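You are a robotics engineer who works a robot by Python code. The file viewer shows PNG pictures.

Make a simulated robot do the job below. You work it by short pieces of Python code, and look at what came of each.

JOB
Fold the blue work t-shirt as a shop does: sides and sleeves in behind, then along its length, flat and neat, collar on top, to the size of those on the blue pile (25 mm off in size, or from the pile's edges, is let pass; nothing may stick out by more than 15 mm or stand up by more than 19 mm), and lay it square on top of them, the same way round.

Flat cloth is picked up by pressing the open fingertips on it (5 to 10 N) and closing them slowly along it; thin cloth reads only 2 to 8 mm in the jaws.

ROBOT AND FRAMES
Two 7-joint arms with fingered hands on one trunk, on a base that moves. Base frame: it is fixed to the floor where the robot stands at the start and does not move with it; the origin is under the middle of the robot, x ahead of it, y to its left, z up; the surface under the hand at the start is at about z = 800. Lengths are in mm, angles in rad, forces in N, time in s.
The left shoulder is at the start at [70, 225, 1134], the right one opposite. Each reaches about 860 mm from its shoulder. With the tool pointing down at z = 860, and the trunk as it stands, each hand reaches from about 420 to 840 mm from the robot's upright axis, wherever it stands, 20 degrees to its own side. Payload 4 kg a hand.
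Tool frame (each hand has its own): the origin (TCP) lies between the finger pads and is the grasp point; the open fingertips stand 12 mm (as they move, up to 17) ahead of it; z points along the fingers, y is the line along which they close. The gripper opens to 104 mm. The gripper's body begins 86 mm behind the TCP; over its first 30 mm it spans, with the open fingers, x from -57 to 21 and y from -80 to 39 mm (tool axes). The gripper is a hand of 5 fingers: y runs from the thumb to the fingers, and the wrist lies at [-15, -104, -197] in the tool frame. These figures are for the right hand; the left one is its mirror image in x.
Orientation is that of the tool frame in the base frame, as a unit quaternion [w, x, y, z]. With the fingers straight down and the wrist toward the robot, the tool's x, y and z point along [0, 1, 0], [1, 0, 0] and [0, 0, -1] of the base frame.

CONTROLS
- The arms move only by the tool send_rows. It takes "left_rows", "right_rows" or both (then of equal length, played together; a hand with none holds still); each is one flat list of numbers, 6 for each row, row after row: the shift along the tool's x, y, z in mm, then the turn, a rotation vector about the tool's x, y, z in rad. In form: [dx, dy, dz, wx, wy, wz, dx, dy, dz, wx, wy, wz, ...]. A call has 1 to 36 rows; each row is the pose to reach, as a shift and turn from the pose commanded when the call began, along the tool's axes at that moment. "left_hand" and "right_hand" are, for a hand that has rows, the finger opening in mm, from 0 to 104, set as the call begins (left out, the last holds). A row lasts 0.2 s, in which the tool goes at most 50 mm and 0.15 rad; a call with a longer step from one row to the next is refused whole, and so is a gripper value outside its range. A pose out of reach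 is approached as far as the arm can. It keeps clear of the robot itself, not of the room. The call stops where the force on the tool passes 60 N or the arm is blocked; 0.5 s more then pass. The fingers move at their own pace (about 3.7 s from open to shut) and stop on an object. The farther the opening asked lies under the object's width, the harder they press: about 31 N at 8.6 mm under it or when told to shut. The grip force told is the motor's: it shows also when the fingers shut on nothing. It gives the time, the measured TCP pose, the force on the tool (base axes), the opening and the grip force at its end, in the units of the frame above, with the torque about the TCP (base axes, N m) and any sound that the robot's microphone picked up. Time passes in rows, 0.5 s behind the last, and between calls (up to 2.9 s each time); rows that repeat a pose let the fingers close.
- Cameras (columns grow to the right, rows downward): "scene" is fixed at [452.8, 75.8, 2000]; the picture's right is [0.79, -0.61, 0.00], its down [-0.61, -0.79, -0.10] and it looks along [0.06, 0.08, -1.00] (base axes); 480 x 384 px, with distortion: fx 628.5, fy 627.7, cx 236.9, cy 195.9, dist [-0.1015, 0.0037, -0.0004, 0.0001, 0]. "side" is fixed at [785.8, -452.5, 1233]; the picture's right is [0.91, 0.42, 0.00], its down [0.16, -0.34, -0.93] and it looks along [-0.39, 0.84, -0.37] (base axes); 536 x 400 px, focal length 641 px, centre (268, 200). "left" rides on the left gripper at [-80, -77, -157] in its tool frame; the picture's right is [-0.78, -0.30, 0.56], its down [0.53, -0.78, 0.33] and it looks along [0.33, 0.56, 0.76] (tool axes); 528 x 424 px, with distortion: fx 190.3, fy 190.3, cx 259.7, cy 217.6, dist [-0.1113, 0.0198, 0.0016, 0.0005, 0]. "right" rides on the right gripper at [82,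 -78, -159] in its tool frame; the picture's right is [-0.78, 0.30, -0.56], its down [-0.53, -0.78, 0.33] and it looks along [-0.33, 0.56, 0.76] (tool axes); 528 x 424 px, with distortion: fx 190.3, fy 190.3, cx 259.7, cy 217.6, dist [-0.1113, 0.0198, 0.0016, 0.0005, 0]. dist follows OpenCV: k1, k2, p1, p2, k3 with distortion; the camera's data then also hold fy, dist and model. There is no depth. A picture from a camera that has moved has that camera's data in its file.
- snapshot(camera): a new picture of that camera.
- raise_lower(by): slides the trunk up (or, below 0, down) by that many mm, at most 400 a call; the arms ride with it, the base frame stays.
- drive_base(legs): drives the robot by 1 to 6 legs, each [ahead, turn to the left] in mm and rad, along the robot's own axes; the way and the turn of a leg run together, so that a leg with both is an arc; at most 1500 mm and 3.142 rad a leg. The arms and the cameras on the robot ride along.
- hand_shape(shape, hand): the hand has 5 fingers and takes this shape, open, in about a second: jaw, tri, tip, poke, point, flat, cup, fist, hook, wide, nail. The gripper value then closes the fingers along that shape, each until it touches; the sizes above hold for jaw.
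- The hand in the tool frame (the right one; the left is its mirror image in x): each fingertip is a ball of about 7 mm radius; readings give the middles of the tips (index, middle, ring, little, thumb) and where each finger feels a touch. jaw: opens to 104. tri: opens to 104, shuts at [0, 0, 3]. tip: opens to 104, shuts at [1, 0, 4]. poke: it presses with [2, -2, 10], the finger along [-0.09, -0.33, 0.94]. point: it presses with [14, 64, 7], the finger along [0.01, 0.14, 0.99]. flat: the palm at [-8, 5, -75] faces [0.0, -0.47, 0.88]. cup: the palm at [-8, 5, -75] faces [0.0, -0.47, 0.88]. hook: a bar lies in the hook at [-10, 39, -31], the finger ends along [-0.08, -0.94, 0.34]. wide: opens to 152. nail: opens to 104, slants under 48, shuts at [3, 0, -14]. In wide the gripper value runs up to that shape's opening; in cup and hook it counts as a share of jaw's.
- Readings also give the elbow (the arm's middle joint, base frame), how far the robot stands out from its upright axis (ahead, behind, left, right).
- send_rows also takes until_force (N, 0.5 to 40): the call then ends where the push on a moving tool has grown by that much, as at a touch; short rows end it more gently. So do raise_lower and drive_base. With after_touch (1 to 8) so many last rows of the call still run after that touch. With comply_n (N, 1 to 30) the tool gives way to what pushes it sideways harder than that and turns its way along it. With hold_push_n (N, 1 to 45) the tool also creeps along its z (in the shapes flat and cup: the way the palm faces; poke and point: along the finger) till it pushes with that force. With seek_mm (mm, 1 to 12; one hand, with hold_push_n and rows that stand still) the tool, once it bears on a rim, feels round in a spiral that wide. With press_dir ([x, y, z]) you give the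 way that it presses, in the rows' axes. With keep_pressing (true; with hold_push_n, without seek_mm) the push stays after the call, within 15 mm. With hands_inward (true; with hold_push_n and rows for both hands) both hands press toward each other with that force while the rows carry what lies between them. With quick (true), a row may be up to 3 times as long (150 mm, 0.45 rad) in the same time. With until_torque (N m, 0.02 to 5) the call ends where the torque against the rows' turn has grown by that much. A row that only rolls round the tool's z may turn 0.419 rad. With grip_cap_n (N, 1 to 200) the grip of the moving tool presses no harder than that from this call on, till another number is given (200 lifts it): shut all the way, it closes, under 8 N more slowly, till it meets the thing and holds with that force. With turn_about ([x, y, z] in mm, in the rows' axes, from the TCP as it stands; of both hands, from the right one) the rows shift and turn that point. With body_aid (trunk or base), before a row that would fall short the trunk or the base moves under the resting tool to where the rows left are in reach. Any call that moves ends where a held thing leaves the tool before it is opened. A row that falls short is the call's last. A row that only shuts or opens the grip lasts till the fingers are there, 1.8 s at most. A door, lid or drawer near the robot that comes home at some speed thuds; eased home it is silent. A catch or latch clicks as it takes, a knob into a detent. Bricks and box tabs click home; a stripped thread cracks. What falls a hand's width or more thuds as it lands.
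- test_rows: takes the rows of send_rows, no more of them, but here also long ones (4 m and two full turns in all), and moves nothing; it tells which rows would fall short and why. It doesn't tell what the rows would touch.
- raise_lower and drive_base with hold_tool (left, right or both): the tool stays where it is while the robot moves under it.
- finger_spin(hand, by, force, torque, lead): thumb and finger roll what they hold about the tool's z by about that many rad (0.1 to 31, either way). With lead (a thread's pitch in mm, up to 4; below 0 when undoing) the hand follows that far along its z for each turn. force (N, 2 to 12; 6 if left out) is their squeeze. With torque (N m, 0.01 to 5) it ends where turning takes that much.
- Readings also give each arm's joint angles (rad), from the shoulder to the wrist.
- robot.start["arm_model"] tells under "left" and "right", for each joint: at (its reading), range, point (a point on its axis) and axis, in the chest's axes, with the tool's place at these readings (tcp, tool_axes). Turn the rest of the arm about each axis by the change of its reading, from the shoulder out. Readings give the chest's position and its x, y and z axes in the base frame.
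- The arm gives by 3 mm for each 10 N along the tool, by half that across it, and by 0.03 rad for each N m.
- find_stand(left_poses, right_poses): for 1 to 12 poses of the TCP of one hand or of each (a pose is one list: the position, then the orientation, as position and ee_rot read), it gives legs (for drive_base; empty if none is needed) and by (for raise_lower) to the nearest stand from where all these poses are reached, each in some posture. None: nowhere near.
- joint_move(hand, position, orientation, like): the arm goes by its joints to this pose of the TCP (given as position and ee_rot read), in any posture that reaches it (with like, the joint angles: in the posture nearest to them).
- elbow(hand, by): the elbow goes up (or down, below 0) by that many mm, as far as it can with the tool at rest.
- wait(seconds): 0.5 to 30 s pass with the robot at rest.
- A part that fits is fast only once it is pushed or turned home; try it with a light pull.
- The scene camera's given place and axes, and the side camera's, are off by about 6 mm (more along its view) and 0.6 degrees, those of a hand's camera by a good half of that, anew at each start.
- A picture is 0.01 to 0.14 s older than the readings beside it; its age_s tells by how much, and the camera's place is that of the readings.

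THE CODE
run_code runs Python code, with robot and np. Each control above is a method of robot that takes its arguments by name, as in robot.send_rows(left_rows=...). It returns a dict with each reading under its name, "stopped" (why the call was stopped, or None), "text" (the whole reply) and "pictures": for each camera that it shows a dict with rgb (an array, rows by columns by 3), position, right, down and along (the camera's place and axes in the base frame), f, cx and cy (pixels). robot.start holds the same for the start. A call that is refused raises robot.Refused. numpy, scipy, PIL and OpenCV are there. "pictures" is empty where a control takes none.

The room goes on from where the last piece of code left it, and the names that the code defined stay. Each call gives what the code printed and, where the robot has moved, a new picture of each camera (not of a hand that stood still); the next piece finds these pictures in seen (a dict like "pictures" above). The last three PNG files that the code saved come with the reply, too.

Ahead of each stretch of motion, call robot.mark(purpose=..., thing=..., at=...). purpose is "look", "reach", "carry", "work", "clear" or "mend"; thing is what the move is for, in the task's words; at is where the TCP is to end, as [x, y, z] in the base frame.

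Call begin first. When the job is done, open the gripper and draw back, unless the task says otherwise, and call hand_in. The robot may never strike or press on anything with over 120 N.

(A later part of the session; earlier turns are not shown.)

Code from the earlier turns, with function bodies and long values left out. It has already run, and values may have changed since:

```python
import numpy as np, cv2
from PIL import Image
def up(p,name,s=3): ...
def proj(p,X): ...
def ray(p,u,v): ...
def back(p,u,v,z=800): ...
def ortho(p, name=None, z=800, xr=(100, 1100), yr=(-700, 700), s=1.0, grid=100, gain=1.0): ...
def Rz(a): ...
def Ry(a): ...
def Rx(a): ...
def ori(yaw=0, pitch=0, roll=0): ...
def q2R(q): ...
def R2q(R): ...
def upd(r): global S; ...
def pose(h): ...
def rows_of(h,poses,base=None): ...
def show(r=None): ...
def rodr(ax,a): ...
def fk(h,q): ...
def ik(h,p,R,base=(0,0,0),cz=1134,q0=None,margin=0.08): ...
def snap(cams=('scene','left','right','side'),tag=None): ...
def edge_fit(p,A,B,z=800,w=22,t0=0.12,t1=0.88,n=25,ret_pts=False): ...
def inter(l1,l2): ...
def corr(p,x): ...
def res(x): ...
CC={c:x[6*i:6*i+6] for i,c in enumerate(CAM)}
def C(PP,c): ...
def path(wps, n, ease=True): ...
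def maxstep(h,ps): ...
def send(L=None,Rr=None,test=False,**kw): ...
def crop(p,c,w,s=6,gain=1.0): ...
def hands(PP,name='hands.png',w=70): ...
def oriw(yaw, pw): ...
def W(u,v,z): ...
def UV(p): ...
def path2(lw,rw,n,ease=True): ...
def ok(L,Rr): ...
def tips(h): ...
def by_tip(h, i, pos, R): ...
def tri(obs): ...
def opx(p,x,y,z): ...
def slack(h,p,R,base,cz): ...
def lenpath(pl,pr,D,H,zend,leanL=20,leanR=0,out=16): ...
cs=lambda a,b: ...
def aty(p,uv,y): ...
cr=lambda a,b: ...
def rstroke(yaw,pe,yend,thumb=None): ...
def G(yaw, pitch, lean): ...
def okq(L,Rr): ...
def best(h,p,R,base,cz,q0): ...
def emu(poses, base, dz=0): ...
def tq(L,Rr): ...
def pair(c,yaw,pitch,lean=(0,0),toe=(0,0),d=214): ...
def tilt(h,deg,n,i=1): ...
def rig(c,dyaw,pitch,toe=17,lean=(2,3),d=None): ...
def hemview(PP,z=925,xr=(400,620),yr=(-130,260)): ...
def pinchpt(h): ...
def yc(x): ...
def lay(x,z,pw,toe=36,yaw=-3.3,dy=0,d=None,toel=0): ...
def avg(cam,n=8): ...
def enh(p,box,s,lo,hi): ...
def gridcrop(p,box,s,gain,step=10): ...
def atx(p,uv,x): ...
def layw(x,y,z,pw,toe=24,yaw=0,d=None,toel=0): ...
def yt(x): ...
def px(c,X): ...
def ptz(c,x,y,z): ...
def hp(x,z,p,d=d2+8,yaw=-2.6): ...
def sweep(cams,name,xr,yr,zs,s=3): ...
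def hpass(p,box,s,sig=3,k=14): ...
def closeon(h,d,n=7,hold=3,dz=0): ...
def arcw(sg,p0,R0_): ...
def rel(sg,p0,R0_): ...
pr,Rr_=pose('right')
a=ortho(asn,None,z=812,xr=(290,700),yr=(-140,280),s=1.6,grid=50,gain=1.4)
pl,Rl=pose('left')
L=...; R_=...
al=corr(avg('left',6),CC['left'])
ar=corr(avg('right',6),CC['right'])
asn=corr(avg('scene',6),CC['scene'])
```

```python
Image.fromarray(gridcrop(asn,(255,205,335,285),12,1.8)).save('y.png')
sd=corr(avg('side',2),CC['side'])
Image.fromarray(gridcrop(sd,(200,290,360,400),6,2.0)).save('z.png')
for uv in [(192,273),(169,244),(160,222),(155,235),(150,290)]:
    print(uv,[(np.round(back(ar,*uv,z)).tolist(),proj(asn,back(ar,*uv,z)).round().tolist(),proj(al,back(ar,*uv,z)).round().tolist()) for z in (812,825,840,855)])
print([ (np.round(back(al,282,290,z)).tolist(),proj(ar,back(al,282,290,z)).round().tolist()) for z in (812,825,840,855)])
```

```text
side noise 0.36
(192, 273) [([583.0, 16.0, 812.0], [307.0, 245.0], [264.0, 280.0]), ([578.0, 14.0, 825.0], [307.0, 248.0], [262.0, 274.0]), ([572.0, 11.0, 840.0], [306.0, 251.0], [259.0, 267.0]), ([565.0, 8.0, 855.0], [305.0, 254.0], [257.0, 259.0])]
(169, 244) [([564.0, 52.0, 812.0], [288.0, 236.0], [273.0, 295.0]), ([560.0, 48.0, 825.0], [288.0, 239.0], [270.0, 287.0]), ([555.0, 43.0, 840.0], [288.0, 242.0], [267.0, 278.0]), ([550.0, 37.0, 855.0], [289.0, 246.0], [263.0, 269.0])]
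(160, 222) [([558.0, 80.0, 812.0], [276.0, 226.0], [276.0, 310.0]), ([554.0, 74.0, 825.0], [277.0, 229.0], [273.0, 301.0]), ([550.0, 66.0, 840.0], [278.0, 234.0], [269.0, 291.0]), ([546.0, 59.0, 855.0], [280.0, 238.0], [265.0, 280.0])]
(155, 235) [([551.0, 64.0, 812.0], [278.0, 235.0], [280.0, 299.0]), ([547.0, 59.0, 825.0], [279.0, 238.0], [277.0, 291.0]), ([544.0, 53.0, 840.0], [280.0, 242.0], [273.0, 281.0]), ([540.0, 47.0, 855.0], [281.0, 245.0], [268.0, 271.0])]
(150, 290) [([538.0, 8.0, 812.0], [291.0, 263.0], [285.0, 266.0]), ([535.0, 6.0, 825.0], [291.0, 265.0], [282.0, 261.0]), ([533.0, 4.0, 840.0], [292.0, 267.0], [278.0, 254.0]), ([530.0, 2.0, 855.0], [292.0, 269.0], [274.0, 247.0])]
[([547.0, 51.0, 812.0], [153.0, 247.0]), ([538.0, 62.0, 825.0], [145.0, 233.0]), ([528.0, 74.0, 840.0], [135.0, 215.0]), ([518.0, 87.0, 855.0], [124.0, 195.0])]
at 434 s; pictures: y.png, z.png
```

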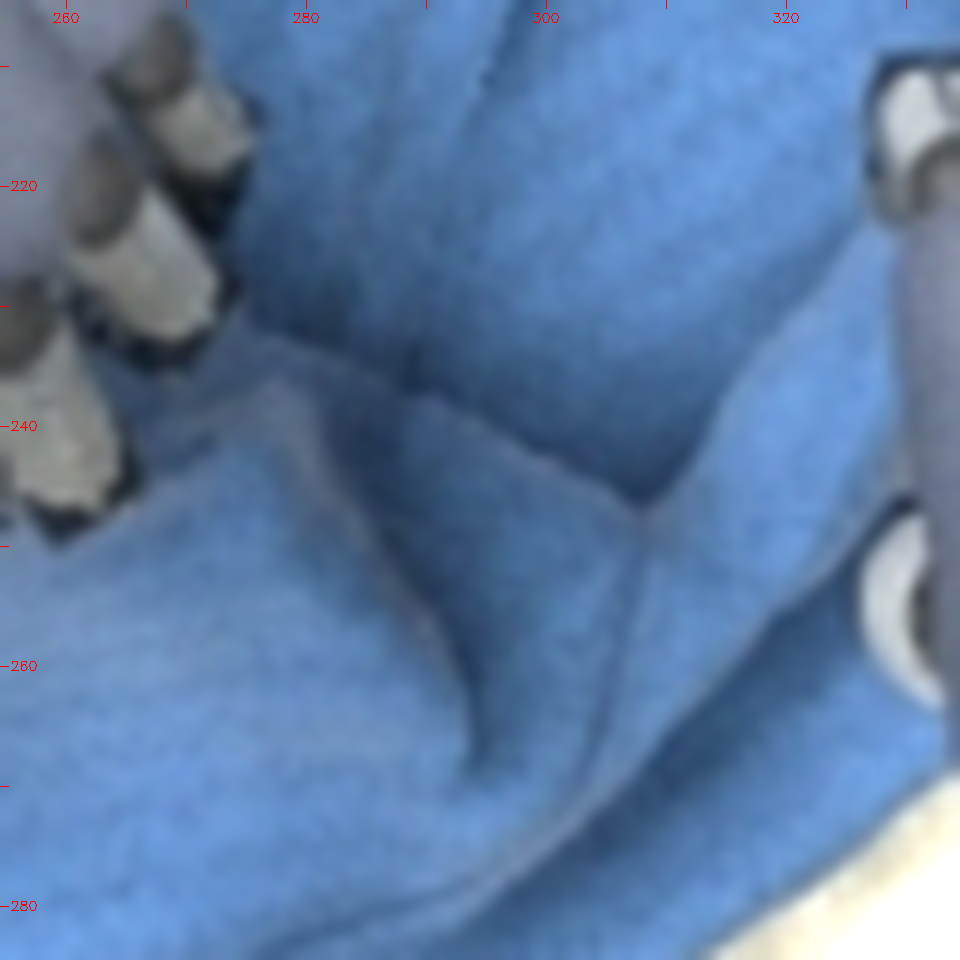

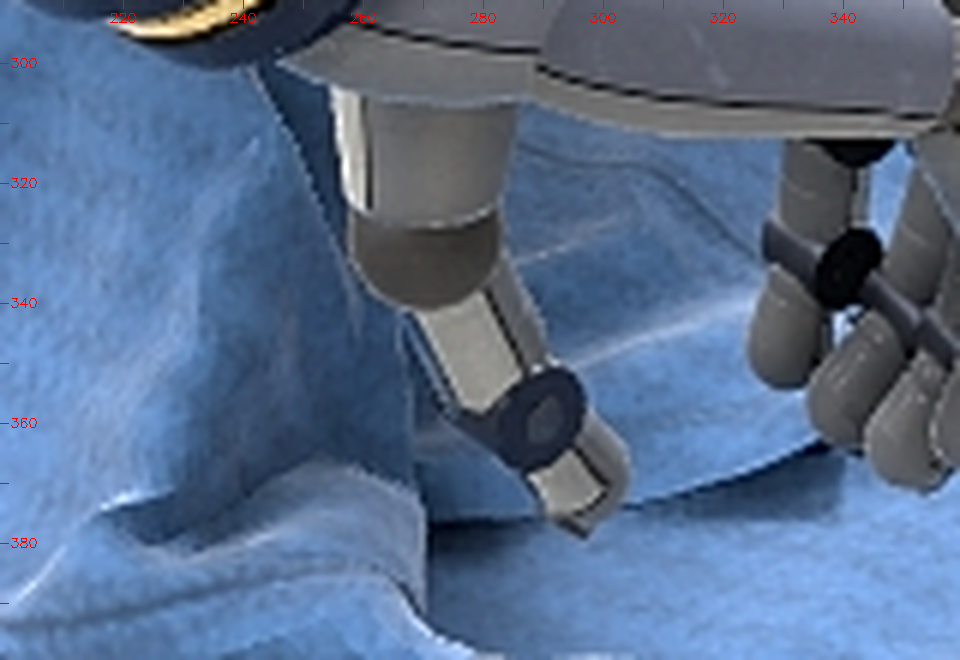

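```python
pl,Rl=pose('left'); pr,Rr_=pose('right')
L,R_=path2([(pl,Rl),([494,112,926],ori(-86,28,0)),([490,138,915],ori(-86,28,0))],[(pr,Rr_),([622,25,882],ori(46,6,4)),([618,40,878],ori(38,2,10))],7)
if ok(L,R_): r=send(L,R_)
al=corr(avg('left',6),CC['left']); ar=corr(avg('right',6),CC['right']); asn=corr(avg('scene',6),CC['scene']); sd=corr(avg('side',2),CC['side'])
ortho(asn,'o.png',z=812,xr=(290,700),yr=(-140,280),s=1.8,grid=50,gain=1.4)
Image.fromarray(np.hstack([gridcrop(al,(200,200,340,340),5,2.0,step=20),gridcrop(ar,(120,150,260,290),5,3.0,step=20)])).save('x.png')
Image.fromarray(gridcrop(sd,(200,270,360,400),6,2.0)).save('z.png')
```

```text
['every row is in reach'] [(np.float64(9.9), 0.001), (np.float64(5.5), 0.057)]
stopped: None t 435.7 base [183.3, 101.3, -0.034] chest [185.7, 99.3, 1269.0]
left [489.7, 137.9, 915.1] ypr [-86.1  28.2   0.1] F [0.4, 1.2, -0.9] w 0.0 gf 30.8 elbow [475.0, 571.0, 1226.0]
right [619.2, 40.5, 878.0] ypr [37.8  2.  10.2] F [-0.8, -0.2, -0.2] w 28.1 gf 0.0 elbow [525.0, -308.0, 1259.0]
left noise 4.63
right noise 2.73
scene noise 2.25
side noise 0.36
at 436 s; pictures: scene, right, left, side, o.png, x.png, z.png
```

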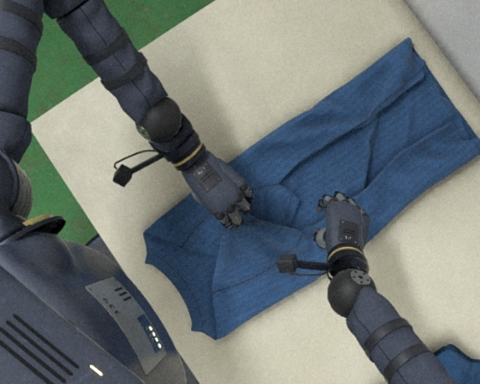

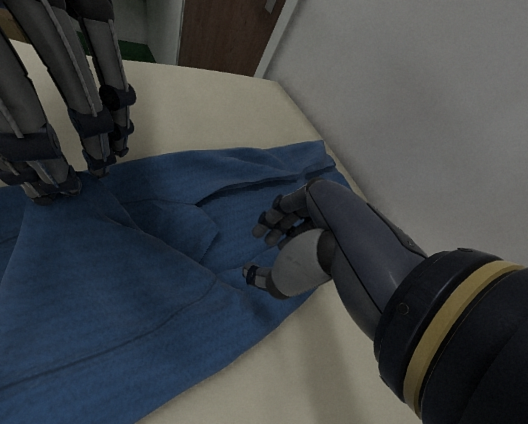

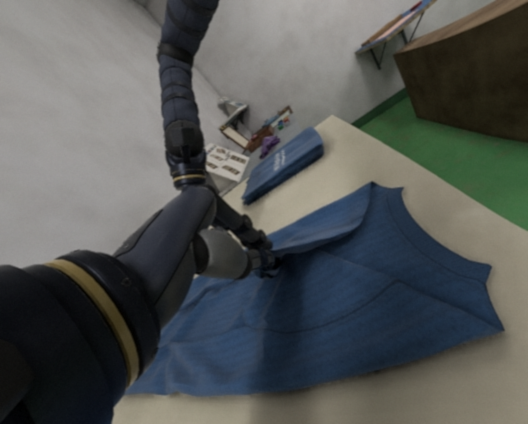

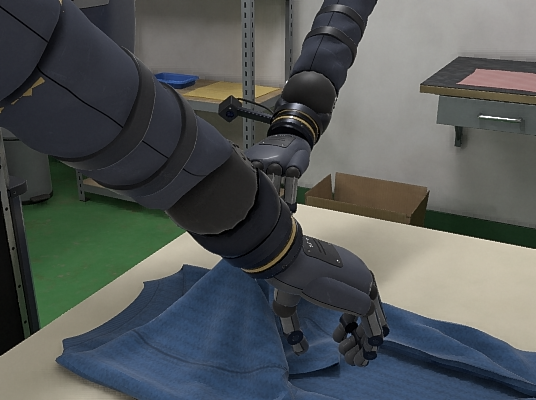

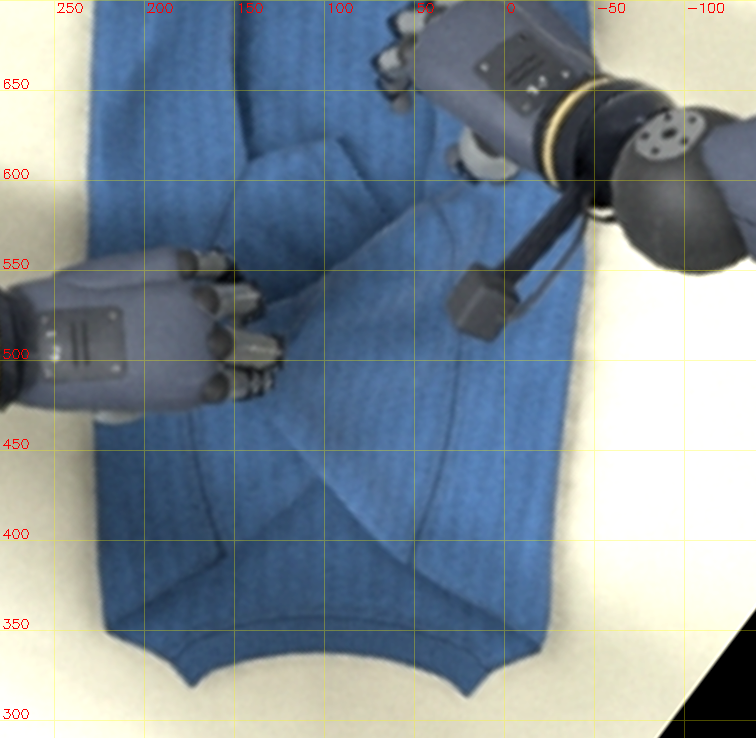

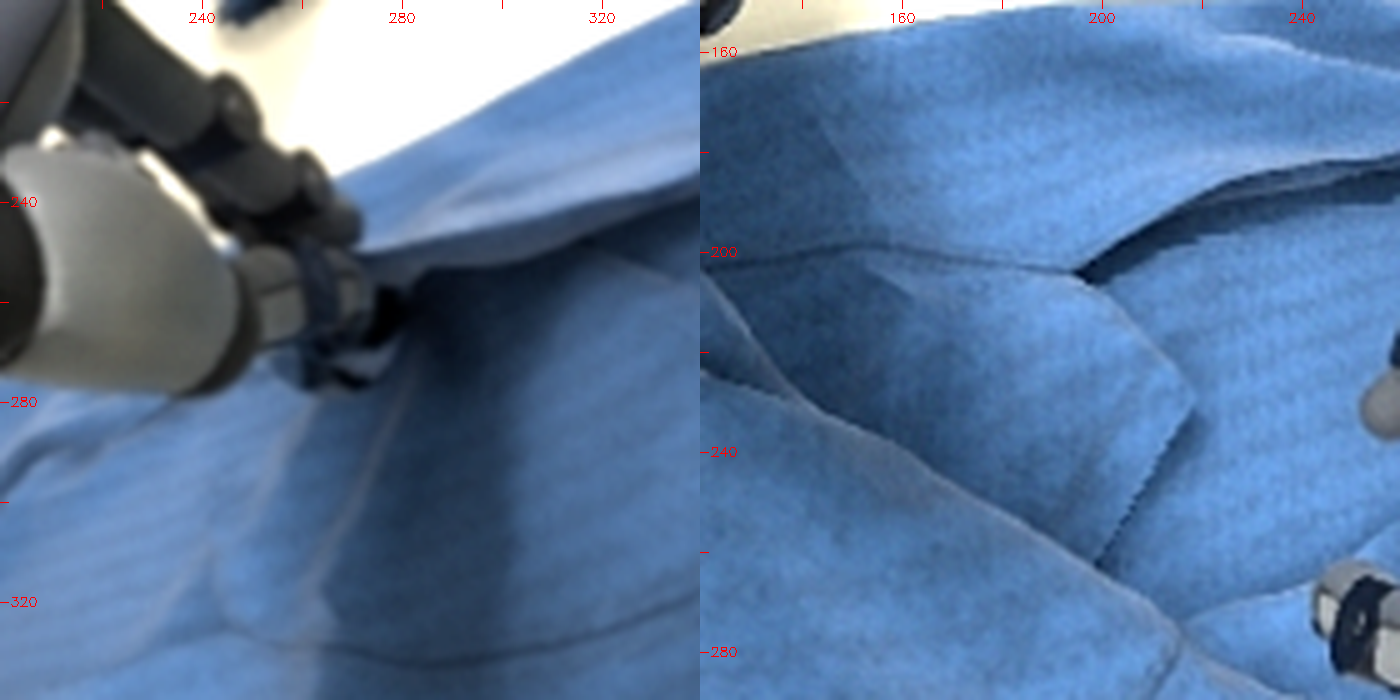

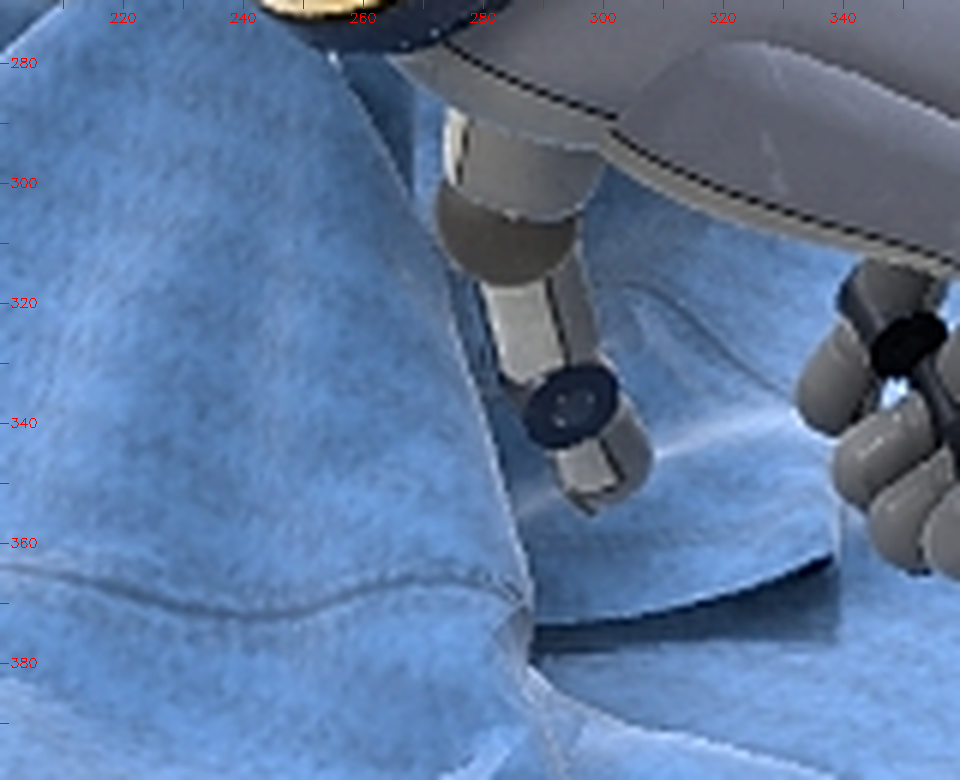

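```python
robot.mark(purpose='work',thing='right sleeve of the blue t-shirt',at=[486,165,826])
pl,Rl=pose('left')
L=path([(pl,Rl),([487,154,878],ori(-92,16,0)),([486,164,845],ori(-98,2,0)),([486,166,825],ori(-100,-8,0))],10)
if ok(L,None): r=send(L,None)
pl,Rl=pose('left')
u=-Rl[:,1]*[1,1,0]; u/=np.linalg.norm(u)
L1=path([(pl,Rl),(pl+5*u+[0,0,2],ori(-100,-14,0)),(pl+26*u+[0,0,3],ori(-100,-16,0))],7,ease=False)
L2=path([L1[-1],(pl+34*u+[0,0,30],ori(-98,-10,0)),([560,235,885],ori(-90,6,0))],8)
if ok(L1+L2,None): r=send(L1+L2,None,left_hand=20)
al=corr(avg('left',6),CC['left']); ar=corr(avg('right',6),CC['right']); asn=corr(avg('scene',6),CC['scene']); sd=corr(avg('side',2),CC['side'])
ortho(asn,'o.png',z=812,xr=(290,700),yr=(-140,280),s=1.8,grid=50,gain=1.4)
Image.fromarray(np.hstack([gridcrop(al,(230,120,410,300),4,2.0,step=20),gridcrop(ar,(60,150,240,330),4,3.0,step=20)])).save('x.png')
Image.fromarray(gridcrop(sd,(130,260,360,400),5,2.0)).save('z.png')
```

```text
['every row is in reach'] [(np.float64(12.2), 0.084)]
stopped: None t 439.0 base [183.3, 101.3, -0.034] chest [185.6, 99.2, 1269.0]
left [485.8, 166.1, 824.5] ypr [-99.5  -7.7   0. ] F [-0.8, -0.3, -0.1] w 0.0 gf 31.3 elbow [530.0, 503.0, 1198.0]
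right [619.1, 40.2, 877.9] ypr [37.8  2.  10.2] F [-0.5, -0.7, -1.3] w 28.1 gf 0.0 elbow [525.0, -308.0, 1259.0]
['every row is in reach'] [(np.float64(18.6), 0.064)]
stopped: None t 442.5 base [183.3, 101.3, -0.034] chest [185.3, 99.7, 1270.9]
left [559.9, 234.5, 884.9] ypr [-90.4   5.8  -0.3] F [-1.3, 0.6, 0.2] w 20.9 gf 0.0 elbow [447.0, 593.0, 1227.0]
right [619.0, 40.6, 878.0] ypr [37.8  2.  10.2] F [-1.0, -1.0, -1.4] w 28.1 gf 0.0 elbow [525.0, -308.0, 1259.0]
left noise 5.58
right noise 3.87
scene noise 2.26
side noise 0.36
at 443 s; pictures: scene, left, side, o.png, x.png, z.png
```

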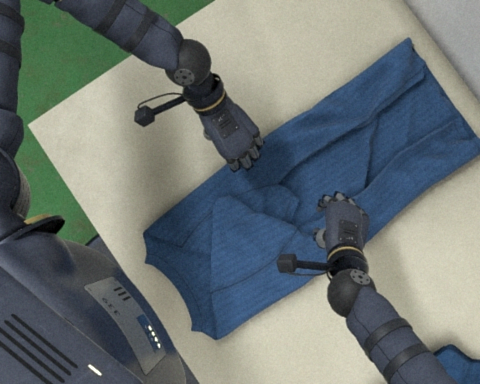

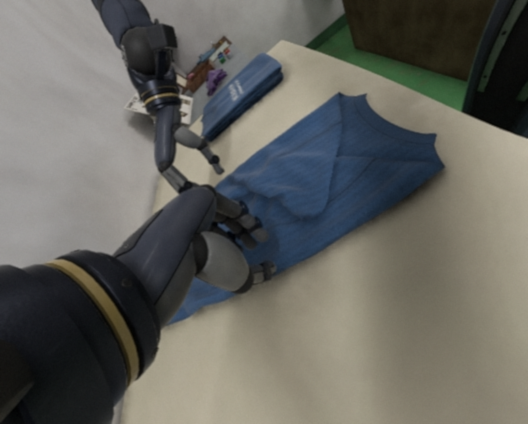

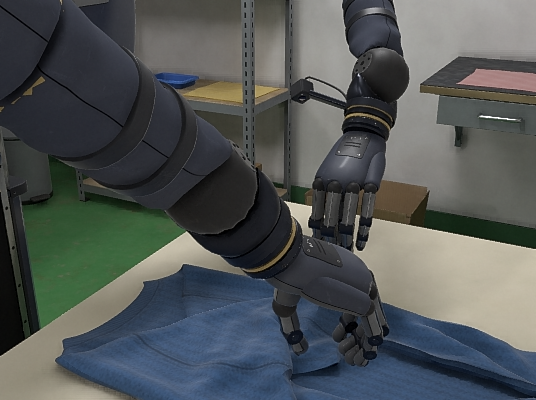

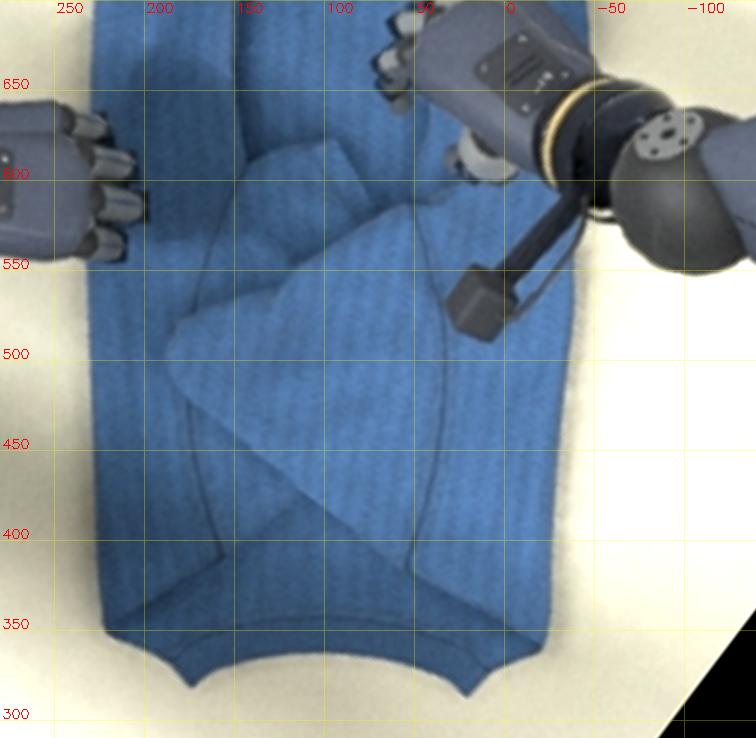

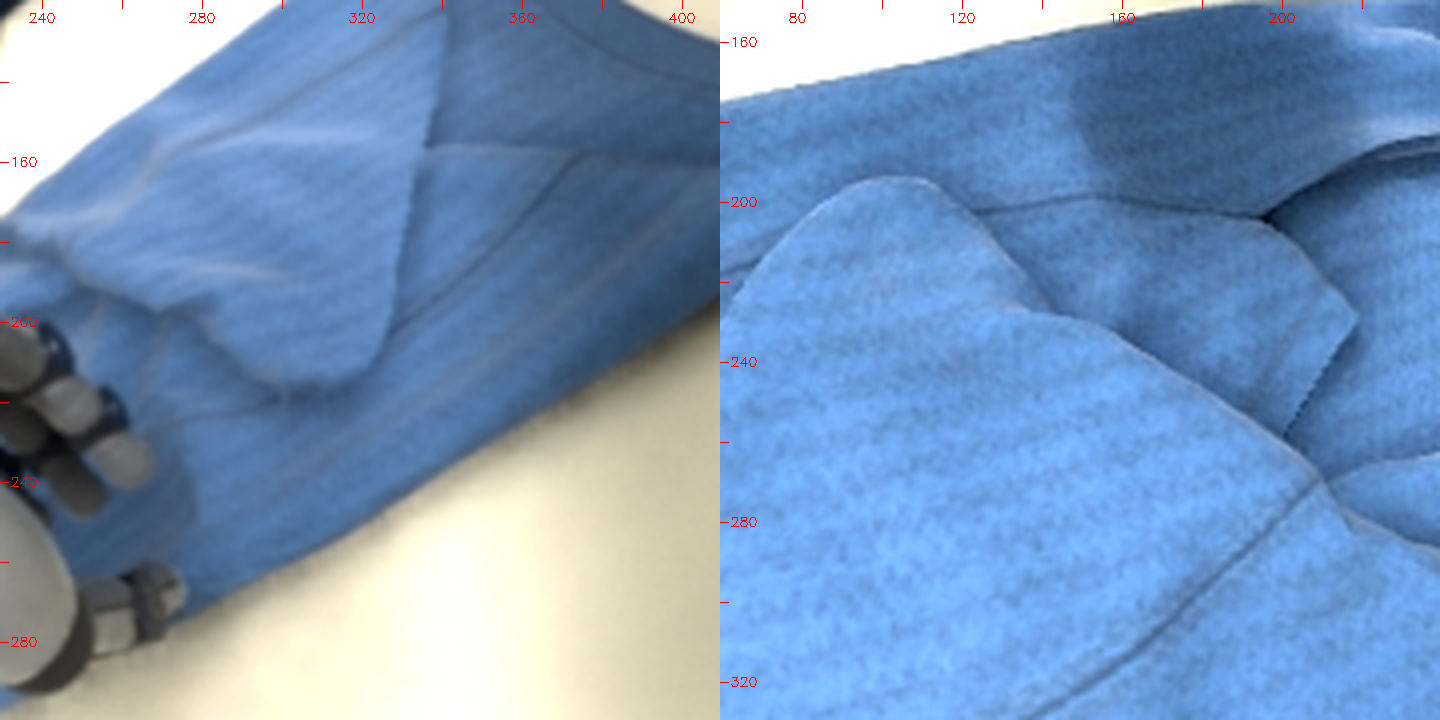

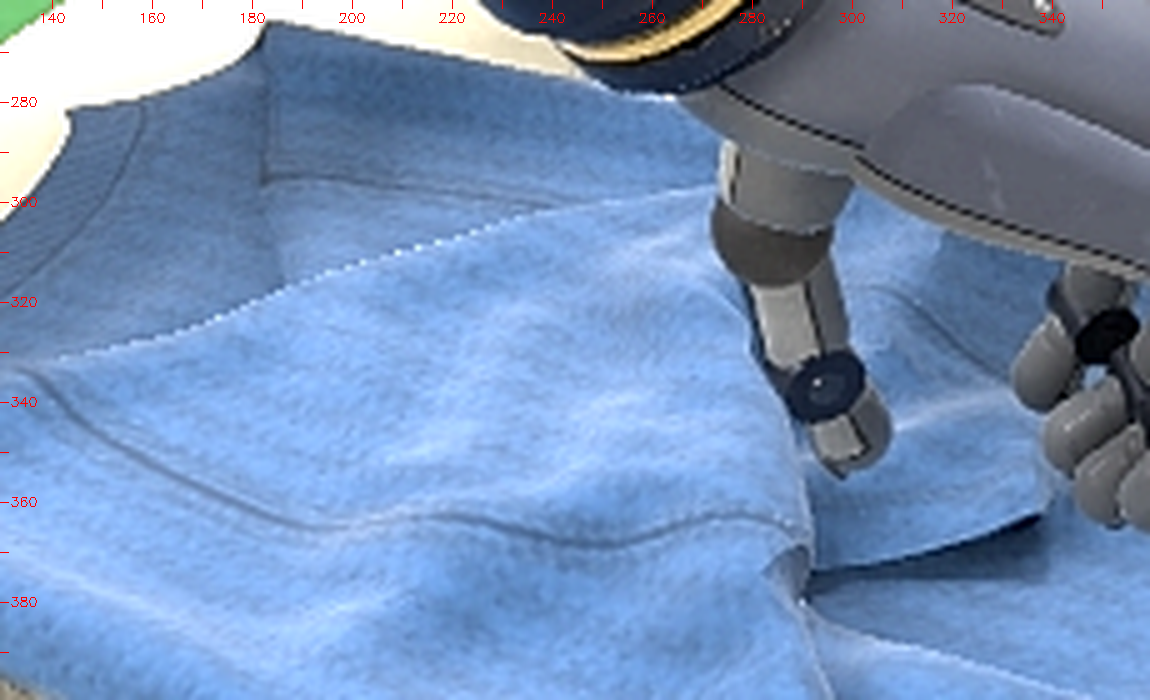

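```python
sd0=avg('side',4); asn0=asn; ar0=ar
robot.mark(purpose='work',thing='folds of the blue t-shirt',at=[440,226,815])
RgL=ori(-90,-14,0); RgR=ori(58,-14,0)
gl=by_tip('left',1,[445,216,832],RgL); gr=by_tip('right',1,[563,72,842],RgR)
pl,Rl=pose('left'); pr,Rr_=pose('right')
L,R_=path2([(pl,Rl),(gl[0]+[20,0,26],RgL),gl],[(pr,Rr_),(gr[0]+[10,-5,26],RgR),gr],8)
if ok(L,R_): r=send(L,R_)
pl,Rl=pose('left'); pr,Rr_=pose('right')
L=[(pl+[0,0,-4*k],Rl) for k in range(1,6)]+[(pl+[0,0,-22],Rl)]*3
R_=[(pr+[0,0,-5*k],Rr_) for k in range(1,6)]+[(pr+[0,0,-27],Rr_)]*3
r=send(L,R_)
print(tips('left'),tips('right'))
```

```text
side noise 0.55
['every row is in reach'] [(np.float64(21.4), 0.07), (np.float64(14.2), 0.1)]
stopped: None t 444.7 base [183.3, 101.3, -0.034] chest [185.5, 99.2, 1272.3]
left [434.2, 230.9, 839.8] ypr [-89.9 -14.    0.2] F [1.5, -1.0, 0.8] w 20.9 gf 0.1 elbow [465.0, 568.0, 1184.0]
right [543.8, 61.0, 849.5] ypr [ 58.  -14.3  -0.2] F [-1.7, 0.0, 0.7] w 28.1 gf 0.0 elbow [556.0, -245.0, 1244.0]
stopped: None t 446.7 base [183.3, 101.3, -0.034] chest [185.1, 99.2, 1272.3]
left [434.5, 230.1, 819.6] ypr [-90.  -13.8   0.4] F [0.3, -1.8, 3.4] w 19.4 gf 0.1 elbow [465.0, 563.0, 1172.0]
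right [543.9, 61.2, 823.2] ypr [ 58.  -14.3  -0.3] F [-2.3, 2.0, 2.2] w 22.0 gf 1.2 elbow [554.0, -242.0, 1221.0]
[[428.1 215.4 811.7]
 [446.3 214.5 812.1]
 [462.4 213.8 816.2]
 [477.5 208.6 826.6]
 [435.  248.3 820.6]] [[546.2  75.  816.5]
 [561.2  69.6 815.9]
 [573.8  57.7 819.9]
 [589.7  53.8 831.6]
 [535.5  48.8 825.5]]
at 447 s; pictures: scene, right, left, side
```

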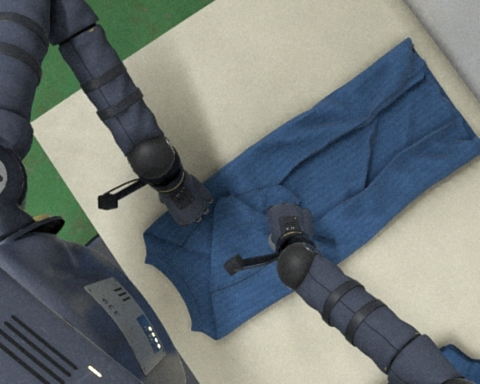

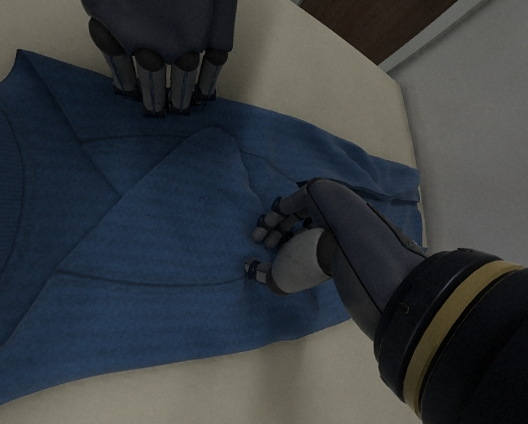

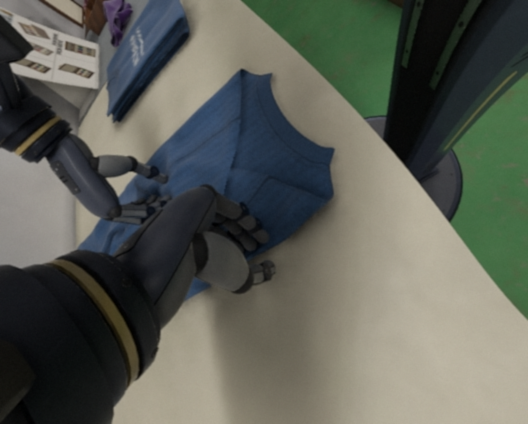

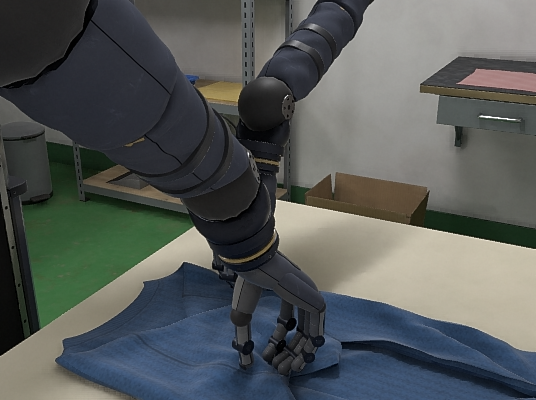

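```python
pl,Rl=pose('left'); pr,Rr_=pose('right')
r=send([(pl+[0,0,-4],Rl)]*3,[(pr+[0,0,-4],Rr_)]*3)
pl,Rl=pose('left'); pr,Rr_=pose('right')
L,R_=path2([(pl,Rl),(pl+[0,0,30],Rl),([620,235,890],ori(-70,0,0))],[(pr,Rr_),(pr+[0,0,32],Rr_),([720,0,890],ori(40,6,0))],11)
robot.mark(purpose='reach',thing='hem of the blue t-shirt',at=[720,0,890])
if ok(L,R_): r=send(L,R_)
sd1=avg('side',4); asn=corr(avg('scene',6),CC['scene'])
Image.fromarray(np.vstack([gridcrop(sd0,(130,250,360,400),4,2.0),gridcrop(sd1,(130,250,360,400),4,2.0)])).save('z.png')
Image.fromarray(np.hstack([ortho(asn0,None,z=812,xr=(290,700),yr=(-100,280),s=1.8,grid=50,gain=1.4),ortho(asn,None,z=812,xr=(290,700),yr=(-100,280),s=1.8,grid=50,gain=1.4)])).save('o.png')
def sil(p,u,v0,v1):
    c=p['f32'][v0:v1,u]; m=(c[:,2]-c[:,0]); i=np.argmax(m>15); return v0+i
print([(u,sil(sd0,u,250,330),sil(sd1,u,250,330)) for u in range(190,262,8)])
```

```text
stopped: None t 448.0 base [183.3, 101.3, -0.034] chest [184.6, 99.2, 1270.3]
left [434.1, 229.0, 817.8] ypr [-90.1 -13.6   0.5] F [1.0, -1.3, 10.4] w 20.6 gf 0.1 elbow [465.0, 563.0, 1170.0]
right [544.5, 62.3, 820.8] ypr [ 58.  -14.   -0.4] F [-0.6, 3.0, 7.7] w 16.2 gf 0.9 elbow [551.9, -245.0, 1214.0]
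['every row is in reach'] [(np.float64(31.1), 0.056), (np.float64(31.2), 0.062)]
stopped: None t 450.8 base [183.3, 101.3, -0.034] chest [184.9, 99.4, 1270.9]
left [620.7, 237.4, 886.3] ypr [-69.7  -0.4  -0.1] F [-0.6, 1.0, -1.4] w 20.6 gf 0.0 elbow [467.0, 578.0, 1233.0]
right [720.0, -1.7, 887.0] ypr [40.1  5.8  0.3] F [-2.9, -1.1, 0.4] w 24.6 gf 0.1 elbow [511.0, -325.0, 1238.0]
side noise 0.55
scene noise 2.25
[(190, np.int64(266), np.int64(266)), (198, np.int64(267), np.int64(267)), (206, np.int64(269), np.int64(269)), (214, np.int64(271), np.int64(271)), (222, np.int64(272), np.int64(273)), (230, np.int64(259), np.int64(275)), (238, np.int64(260), np.int64(276)), (246, np.int64(276), np.int64(278)), (254, np.int64(275), np.int64(279))]
at 451 s; pictures: scene, right, left, side, z.png, o.png
```

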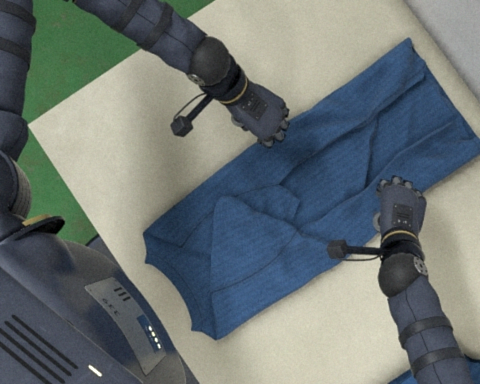

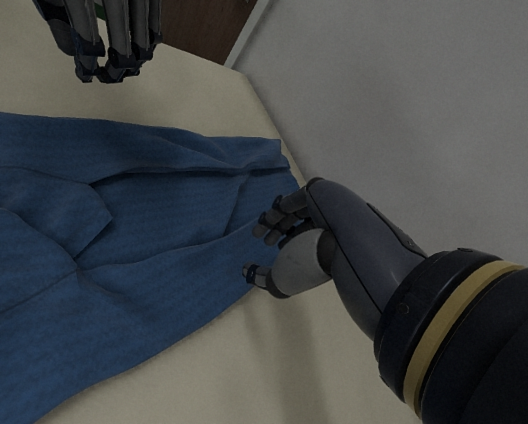

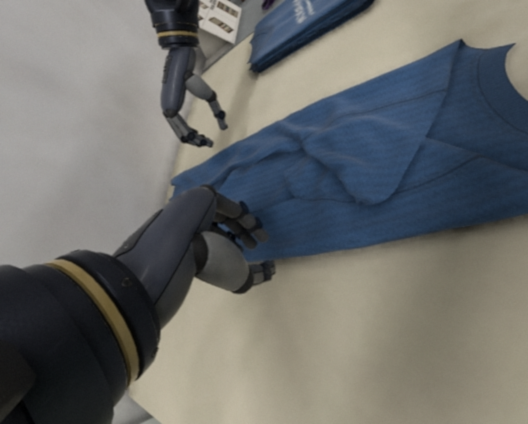

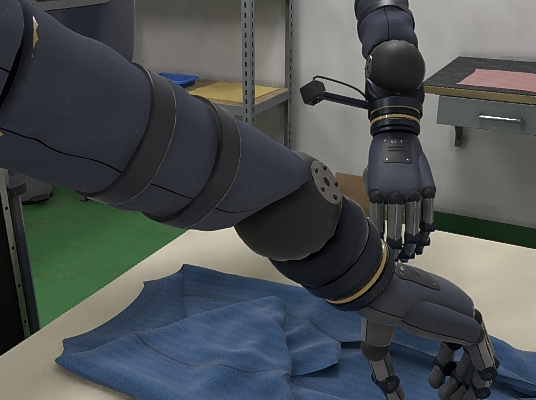

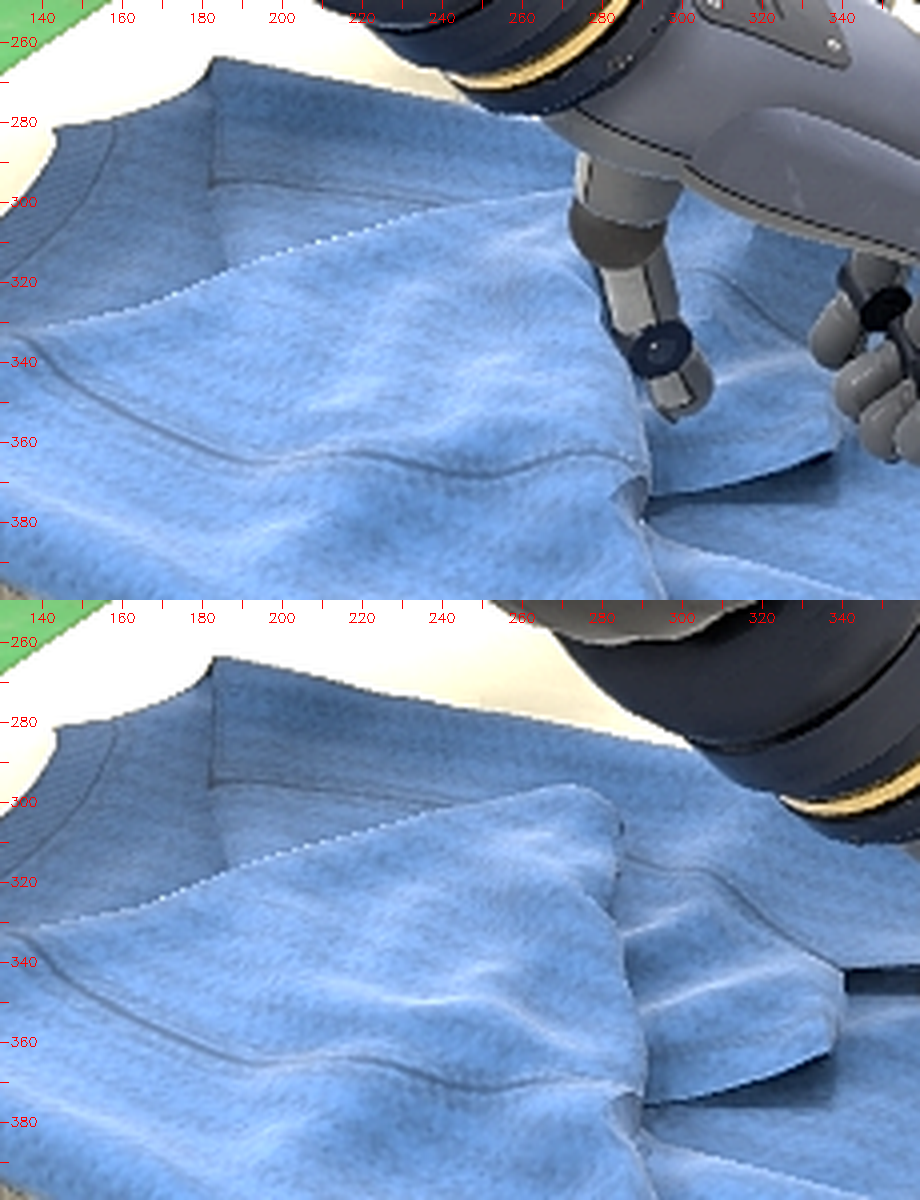

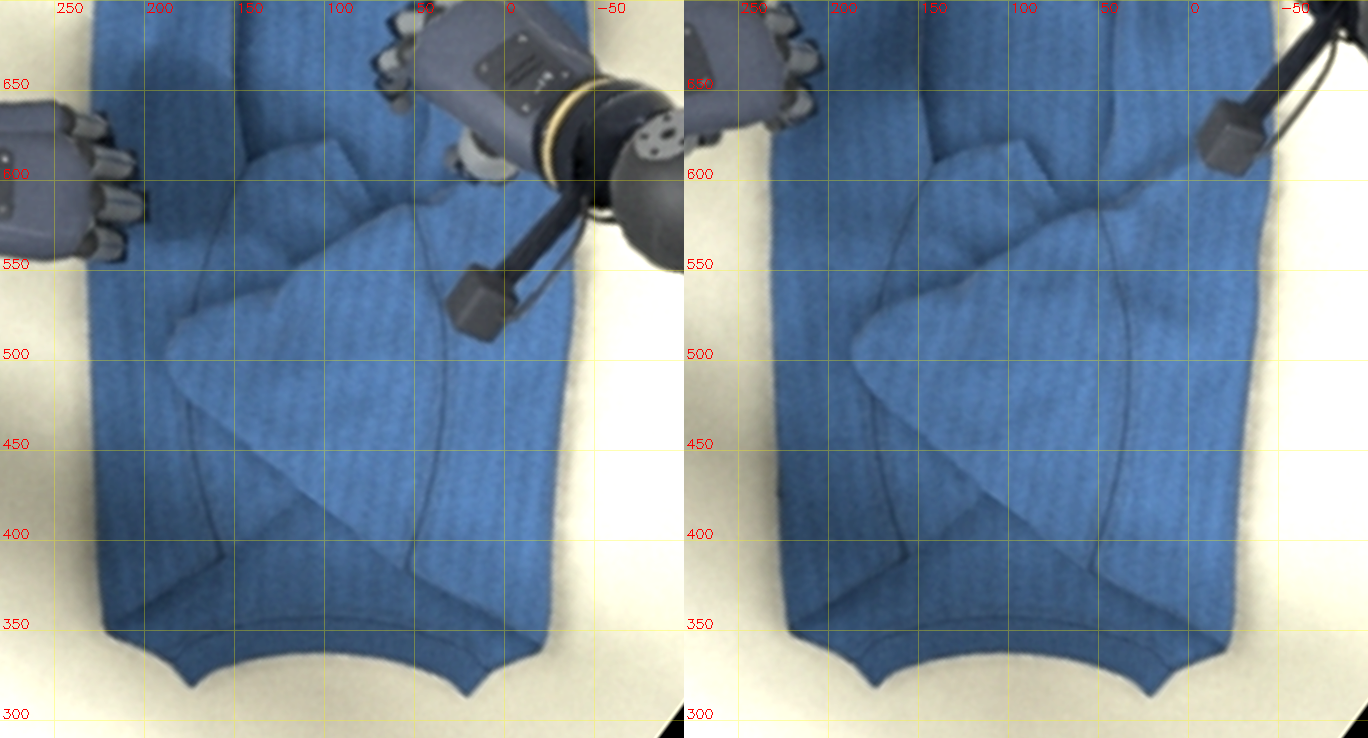

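```python
robot.mark(purpose='reach',thing='shoulders of the blue t-shirt',at=[425,212,819])
RgL=ori(-84,-12,0); RgR=ori(84,-12,0)
gl=by_tip('left',1,[440,200,822],RgL); gr=by_tip('right',1,[432,2,822],RgR)
pl,Rl=pose('left'); pr,Rr_=pose('right')
L,R_=path2([(pl,Rl),(gl[0]+[30,4,40],RgL),gl],[(pr,Rr_),(gr[0]+[40,-4,40],RgR),gr],13)
if ok(L,R_): r=send(L,R_,left_hand=24,right_hand=24)
pl,Rl=pose('left'); pr,Rr_=pose('right')
r=send([(pl+[0,0,-4*k],Rl) for k in (1,2,3,3,3)],[(pr+[0,0,-4*k],Rr_) for k in (1,2,3,3,3)])
print(tips('left'),tips('right'))
```

```text
['every row is in reach'] [(np.float64(19.6), 0.038), (np.float64(30.1), 0.096)]
stopped: None t 453.9 base [183.3, 101.3, -0.034] chest [185.3, 99.1, 1270.0]
left [427.7, 214.8, 828.4] ypr [-84.  -12.    0.1] F [-1.4, -1.9, 0.6] w 23.5 gf 0.1 elbow [463.0, 562.0, 1164.0]
right [418.8, -13.8, 829.1] ypr [ 83.5 -12.1   0. ] F [-1.3, 0.7, 0.0] w 23.5 gf 0.0 elbow [471.0, -353.0, 1176.0]
stopped: None t 455.4 base [183.3, 101.3, -0.034] chest [185.0, 99.2, 1270.0]
left [427.6, 214.2, 818.4] ypr [-84.  -11.7   0. ] F [-0.9, -0.9, 6.3] w 23.2 gf 0.2 elbow [462.0, 561.0, 1158.0]
right [418.9, -13.9, 818.9] ypr [ 83.7 -12.   -0.1] F [-0.9, -0.2, 3.2] w 24.4 gf 0.0 elbow [469.0, -352.0, 1170.0]
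[[423.5 197.2 810.3]
 [440.4 198.7 809.9]
 [457.2 198.2 814.5]
 [472.8 195.2 826. ]
 [424.8 233.8 819.4]] [[414.9   3.9 810.6]
 [431.9   3.5 811.5]
 [448.3   2.7 815.1]
 [464.    5.1 825.8]
 [416.9 -34.9 819.2]]
at 455 s; pictures: scene, right, left, side
```

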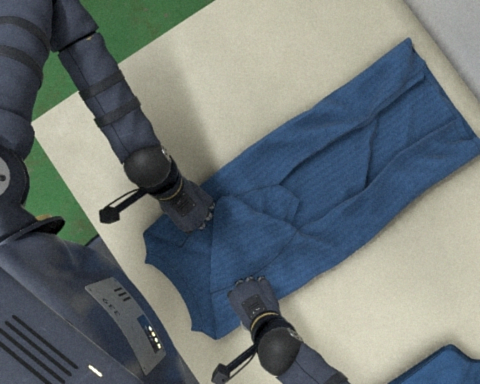

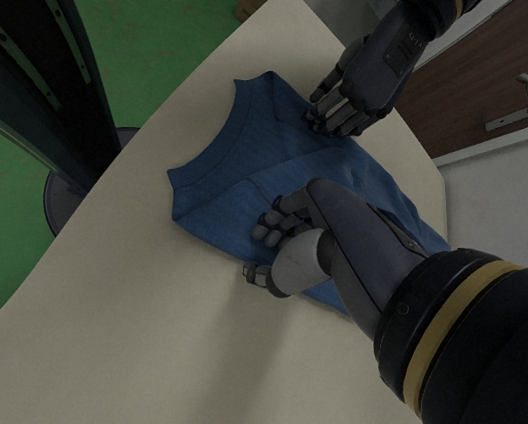

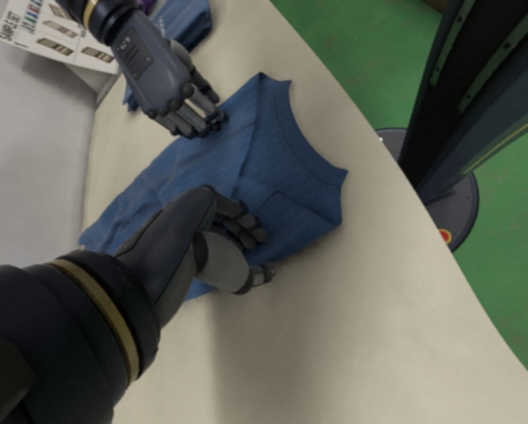

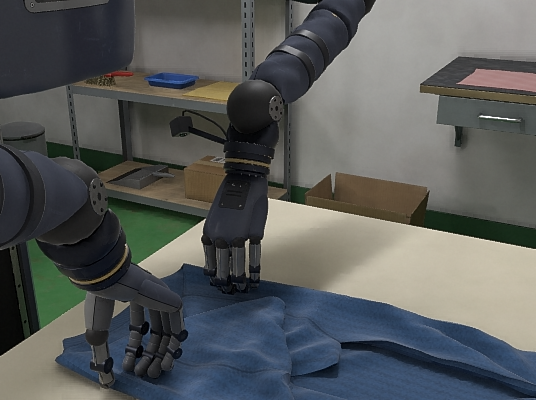

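```python
al=corr(avg('left',3),CC['left']); ar=corr(avg('right',3),CC['right'])
a=np.hstack([ortho(al,None,z=800,xr=(230,420),yr=(-60,260),s=2,grid=50,gain=1.7),ortho(ar,None,z=800,xr=(230,420),yr=(-60,260),s=2,grid=50,gain=2.6)])
robot.mark(purpose='carry',thing='blue t-shirt',at=[310,218,818])
r=upd(robot.drive_base(legs=[[-60,0]])); show(r)
al=corr(avg('left',3),CC['left']); ar=corr(avg('right',3),CC['right']); asn=corr(avg('scene',4),CC['scene'])
b=np.hstack([ortho(al,None,z=800,xr=(230,420),yr=(-60,260),s=2,grid=50,gain=1.7),ortho(ar,None,z=800,xr=(230,420),yr=(-60,260),s=2,grid=50,gain=2.6)])
Image.fromarray(np.vstack([a,b])).save('x.png')
ortho(asn,'o.png',z=810,xr=(200,1020),yr=(-140,300),s=1.3,grid=50,gain=1.4)
```

```text
left noise 1.69
right noise 3.79
stopped: None t 456.9 base [124.7, 101.1, -0.032] chest [126.5, 101.0, 1269.9]
left [368.4, 216.2, 818.6] ypr [-84.  -11.6   0. ] F [-1.6, -2.3, 5.5] w 24.6 gf 0.1 elbow [402.0, 563.0, 1158.0]
right [360.0, -11.8, 818.7] ypr [ 83.7 -11.8   0. ] F [-1.9, 0.0, 5.0] w 24.9 gf 0.1 elbow [410.0, -350.0, 1170.0]
left noise 2.62
right noise 2.65
scene noise 2.07
at 458 s; pictures: scene, right, left, side, x.png, o.png
```

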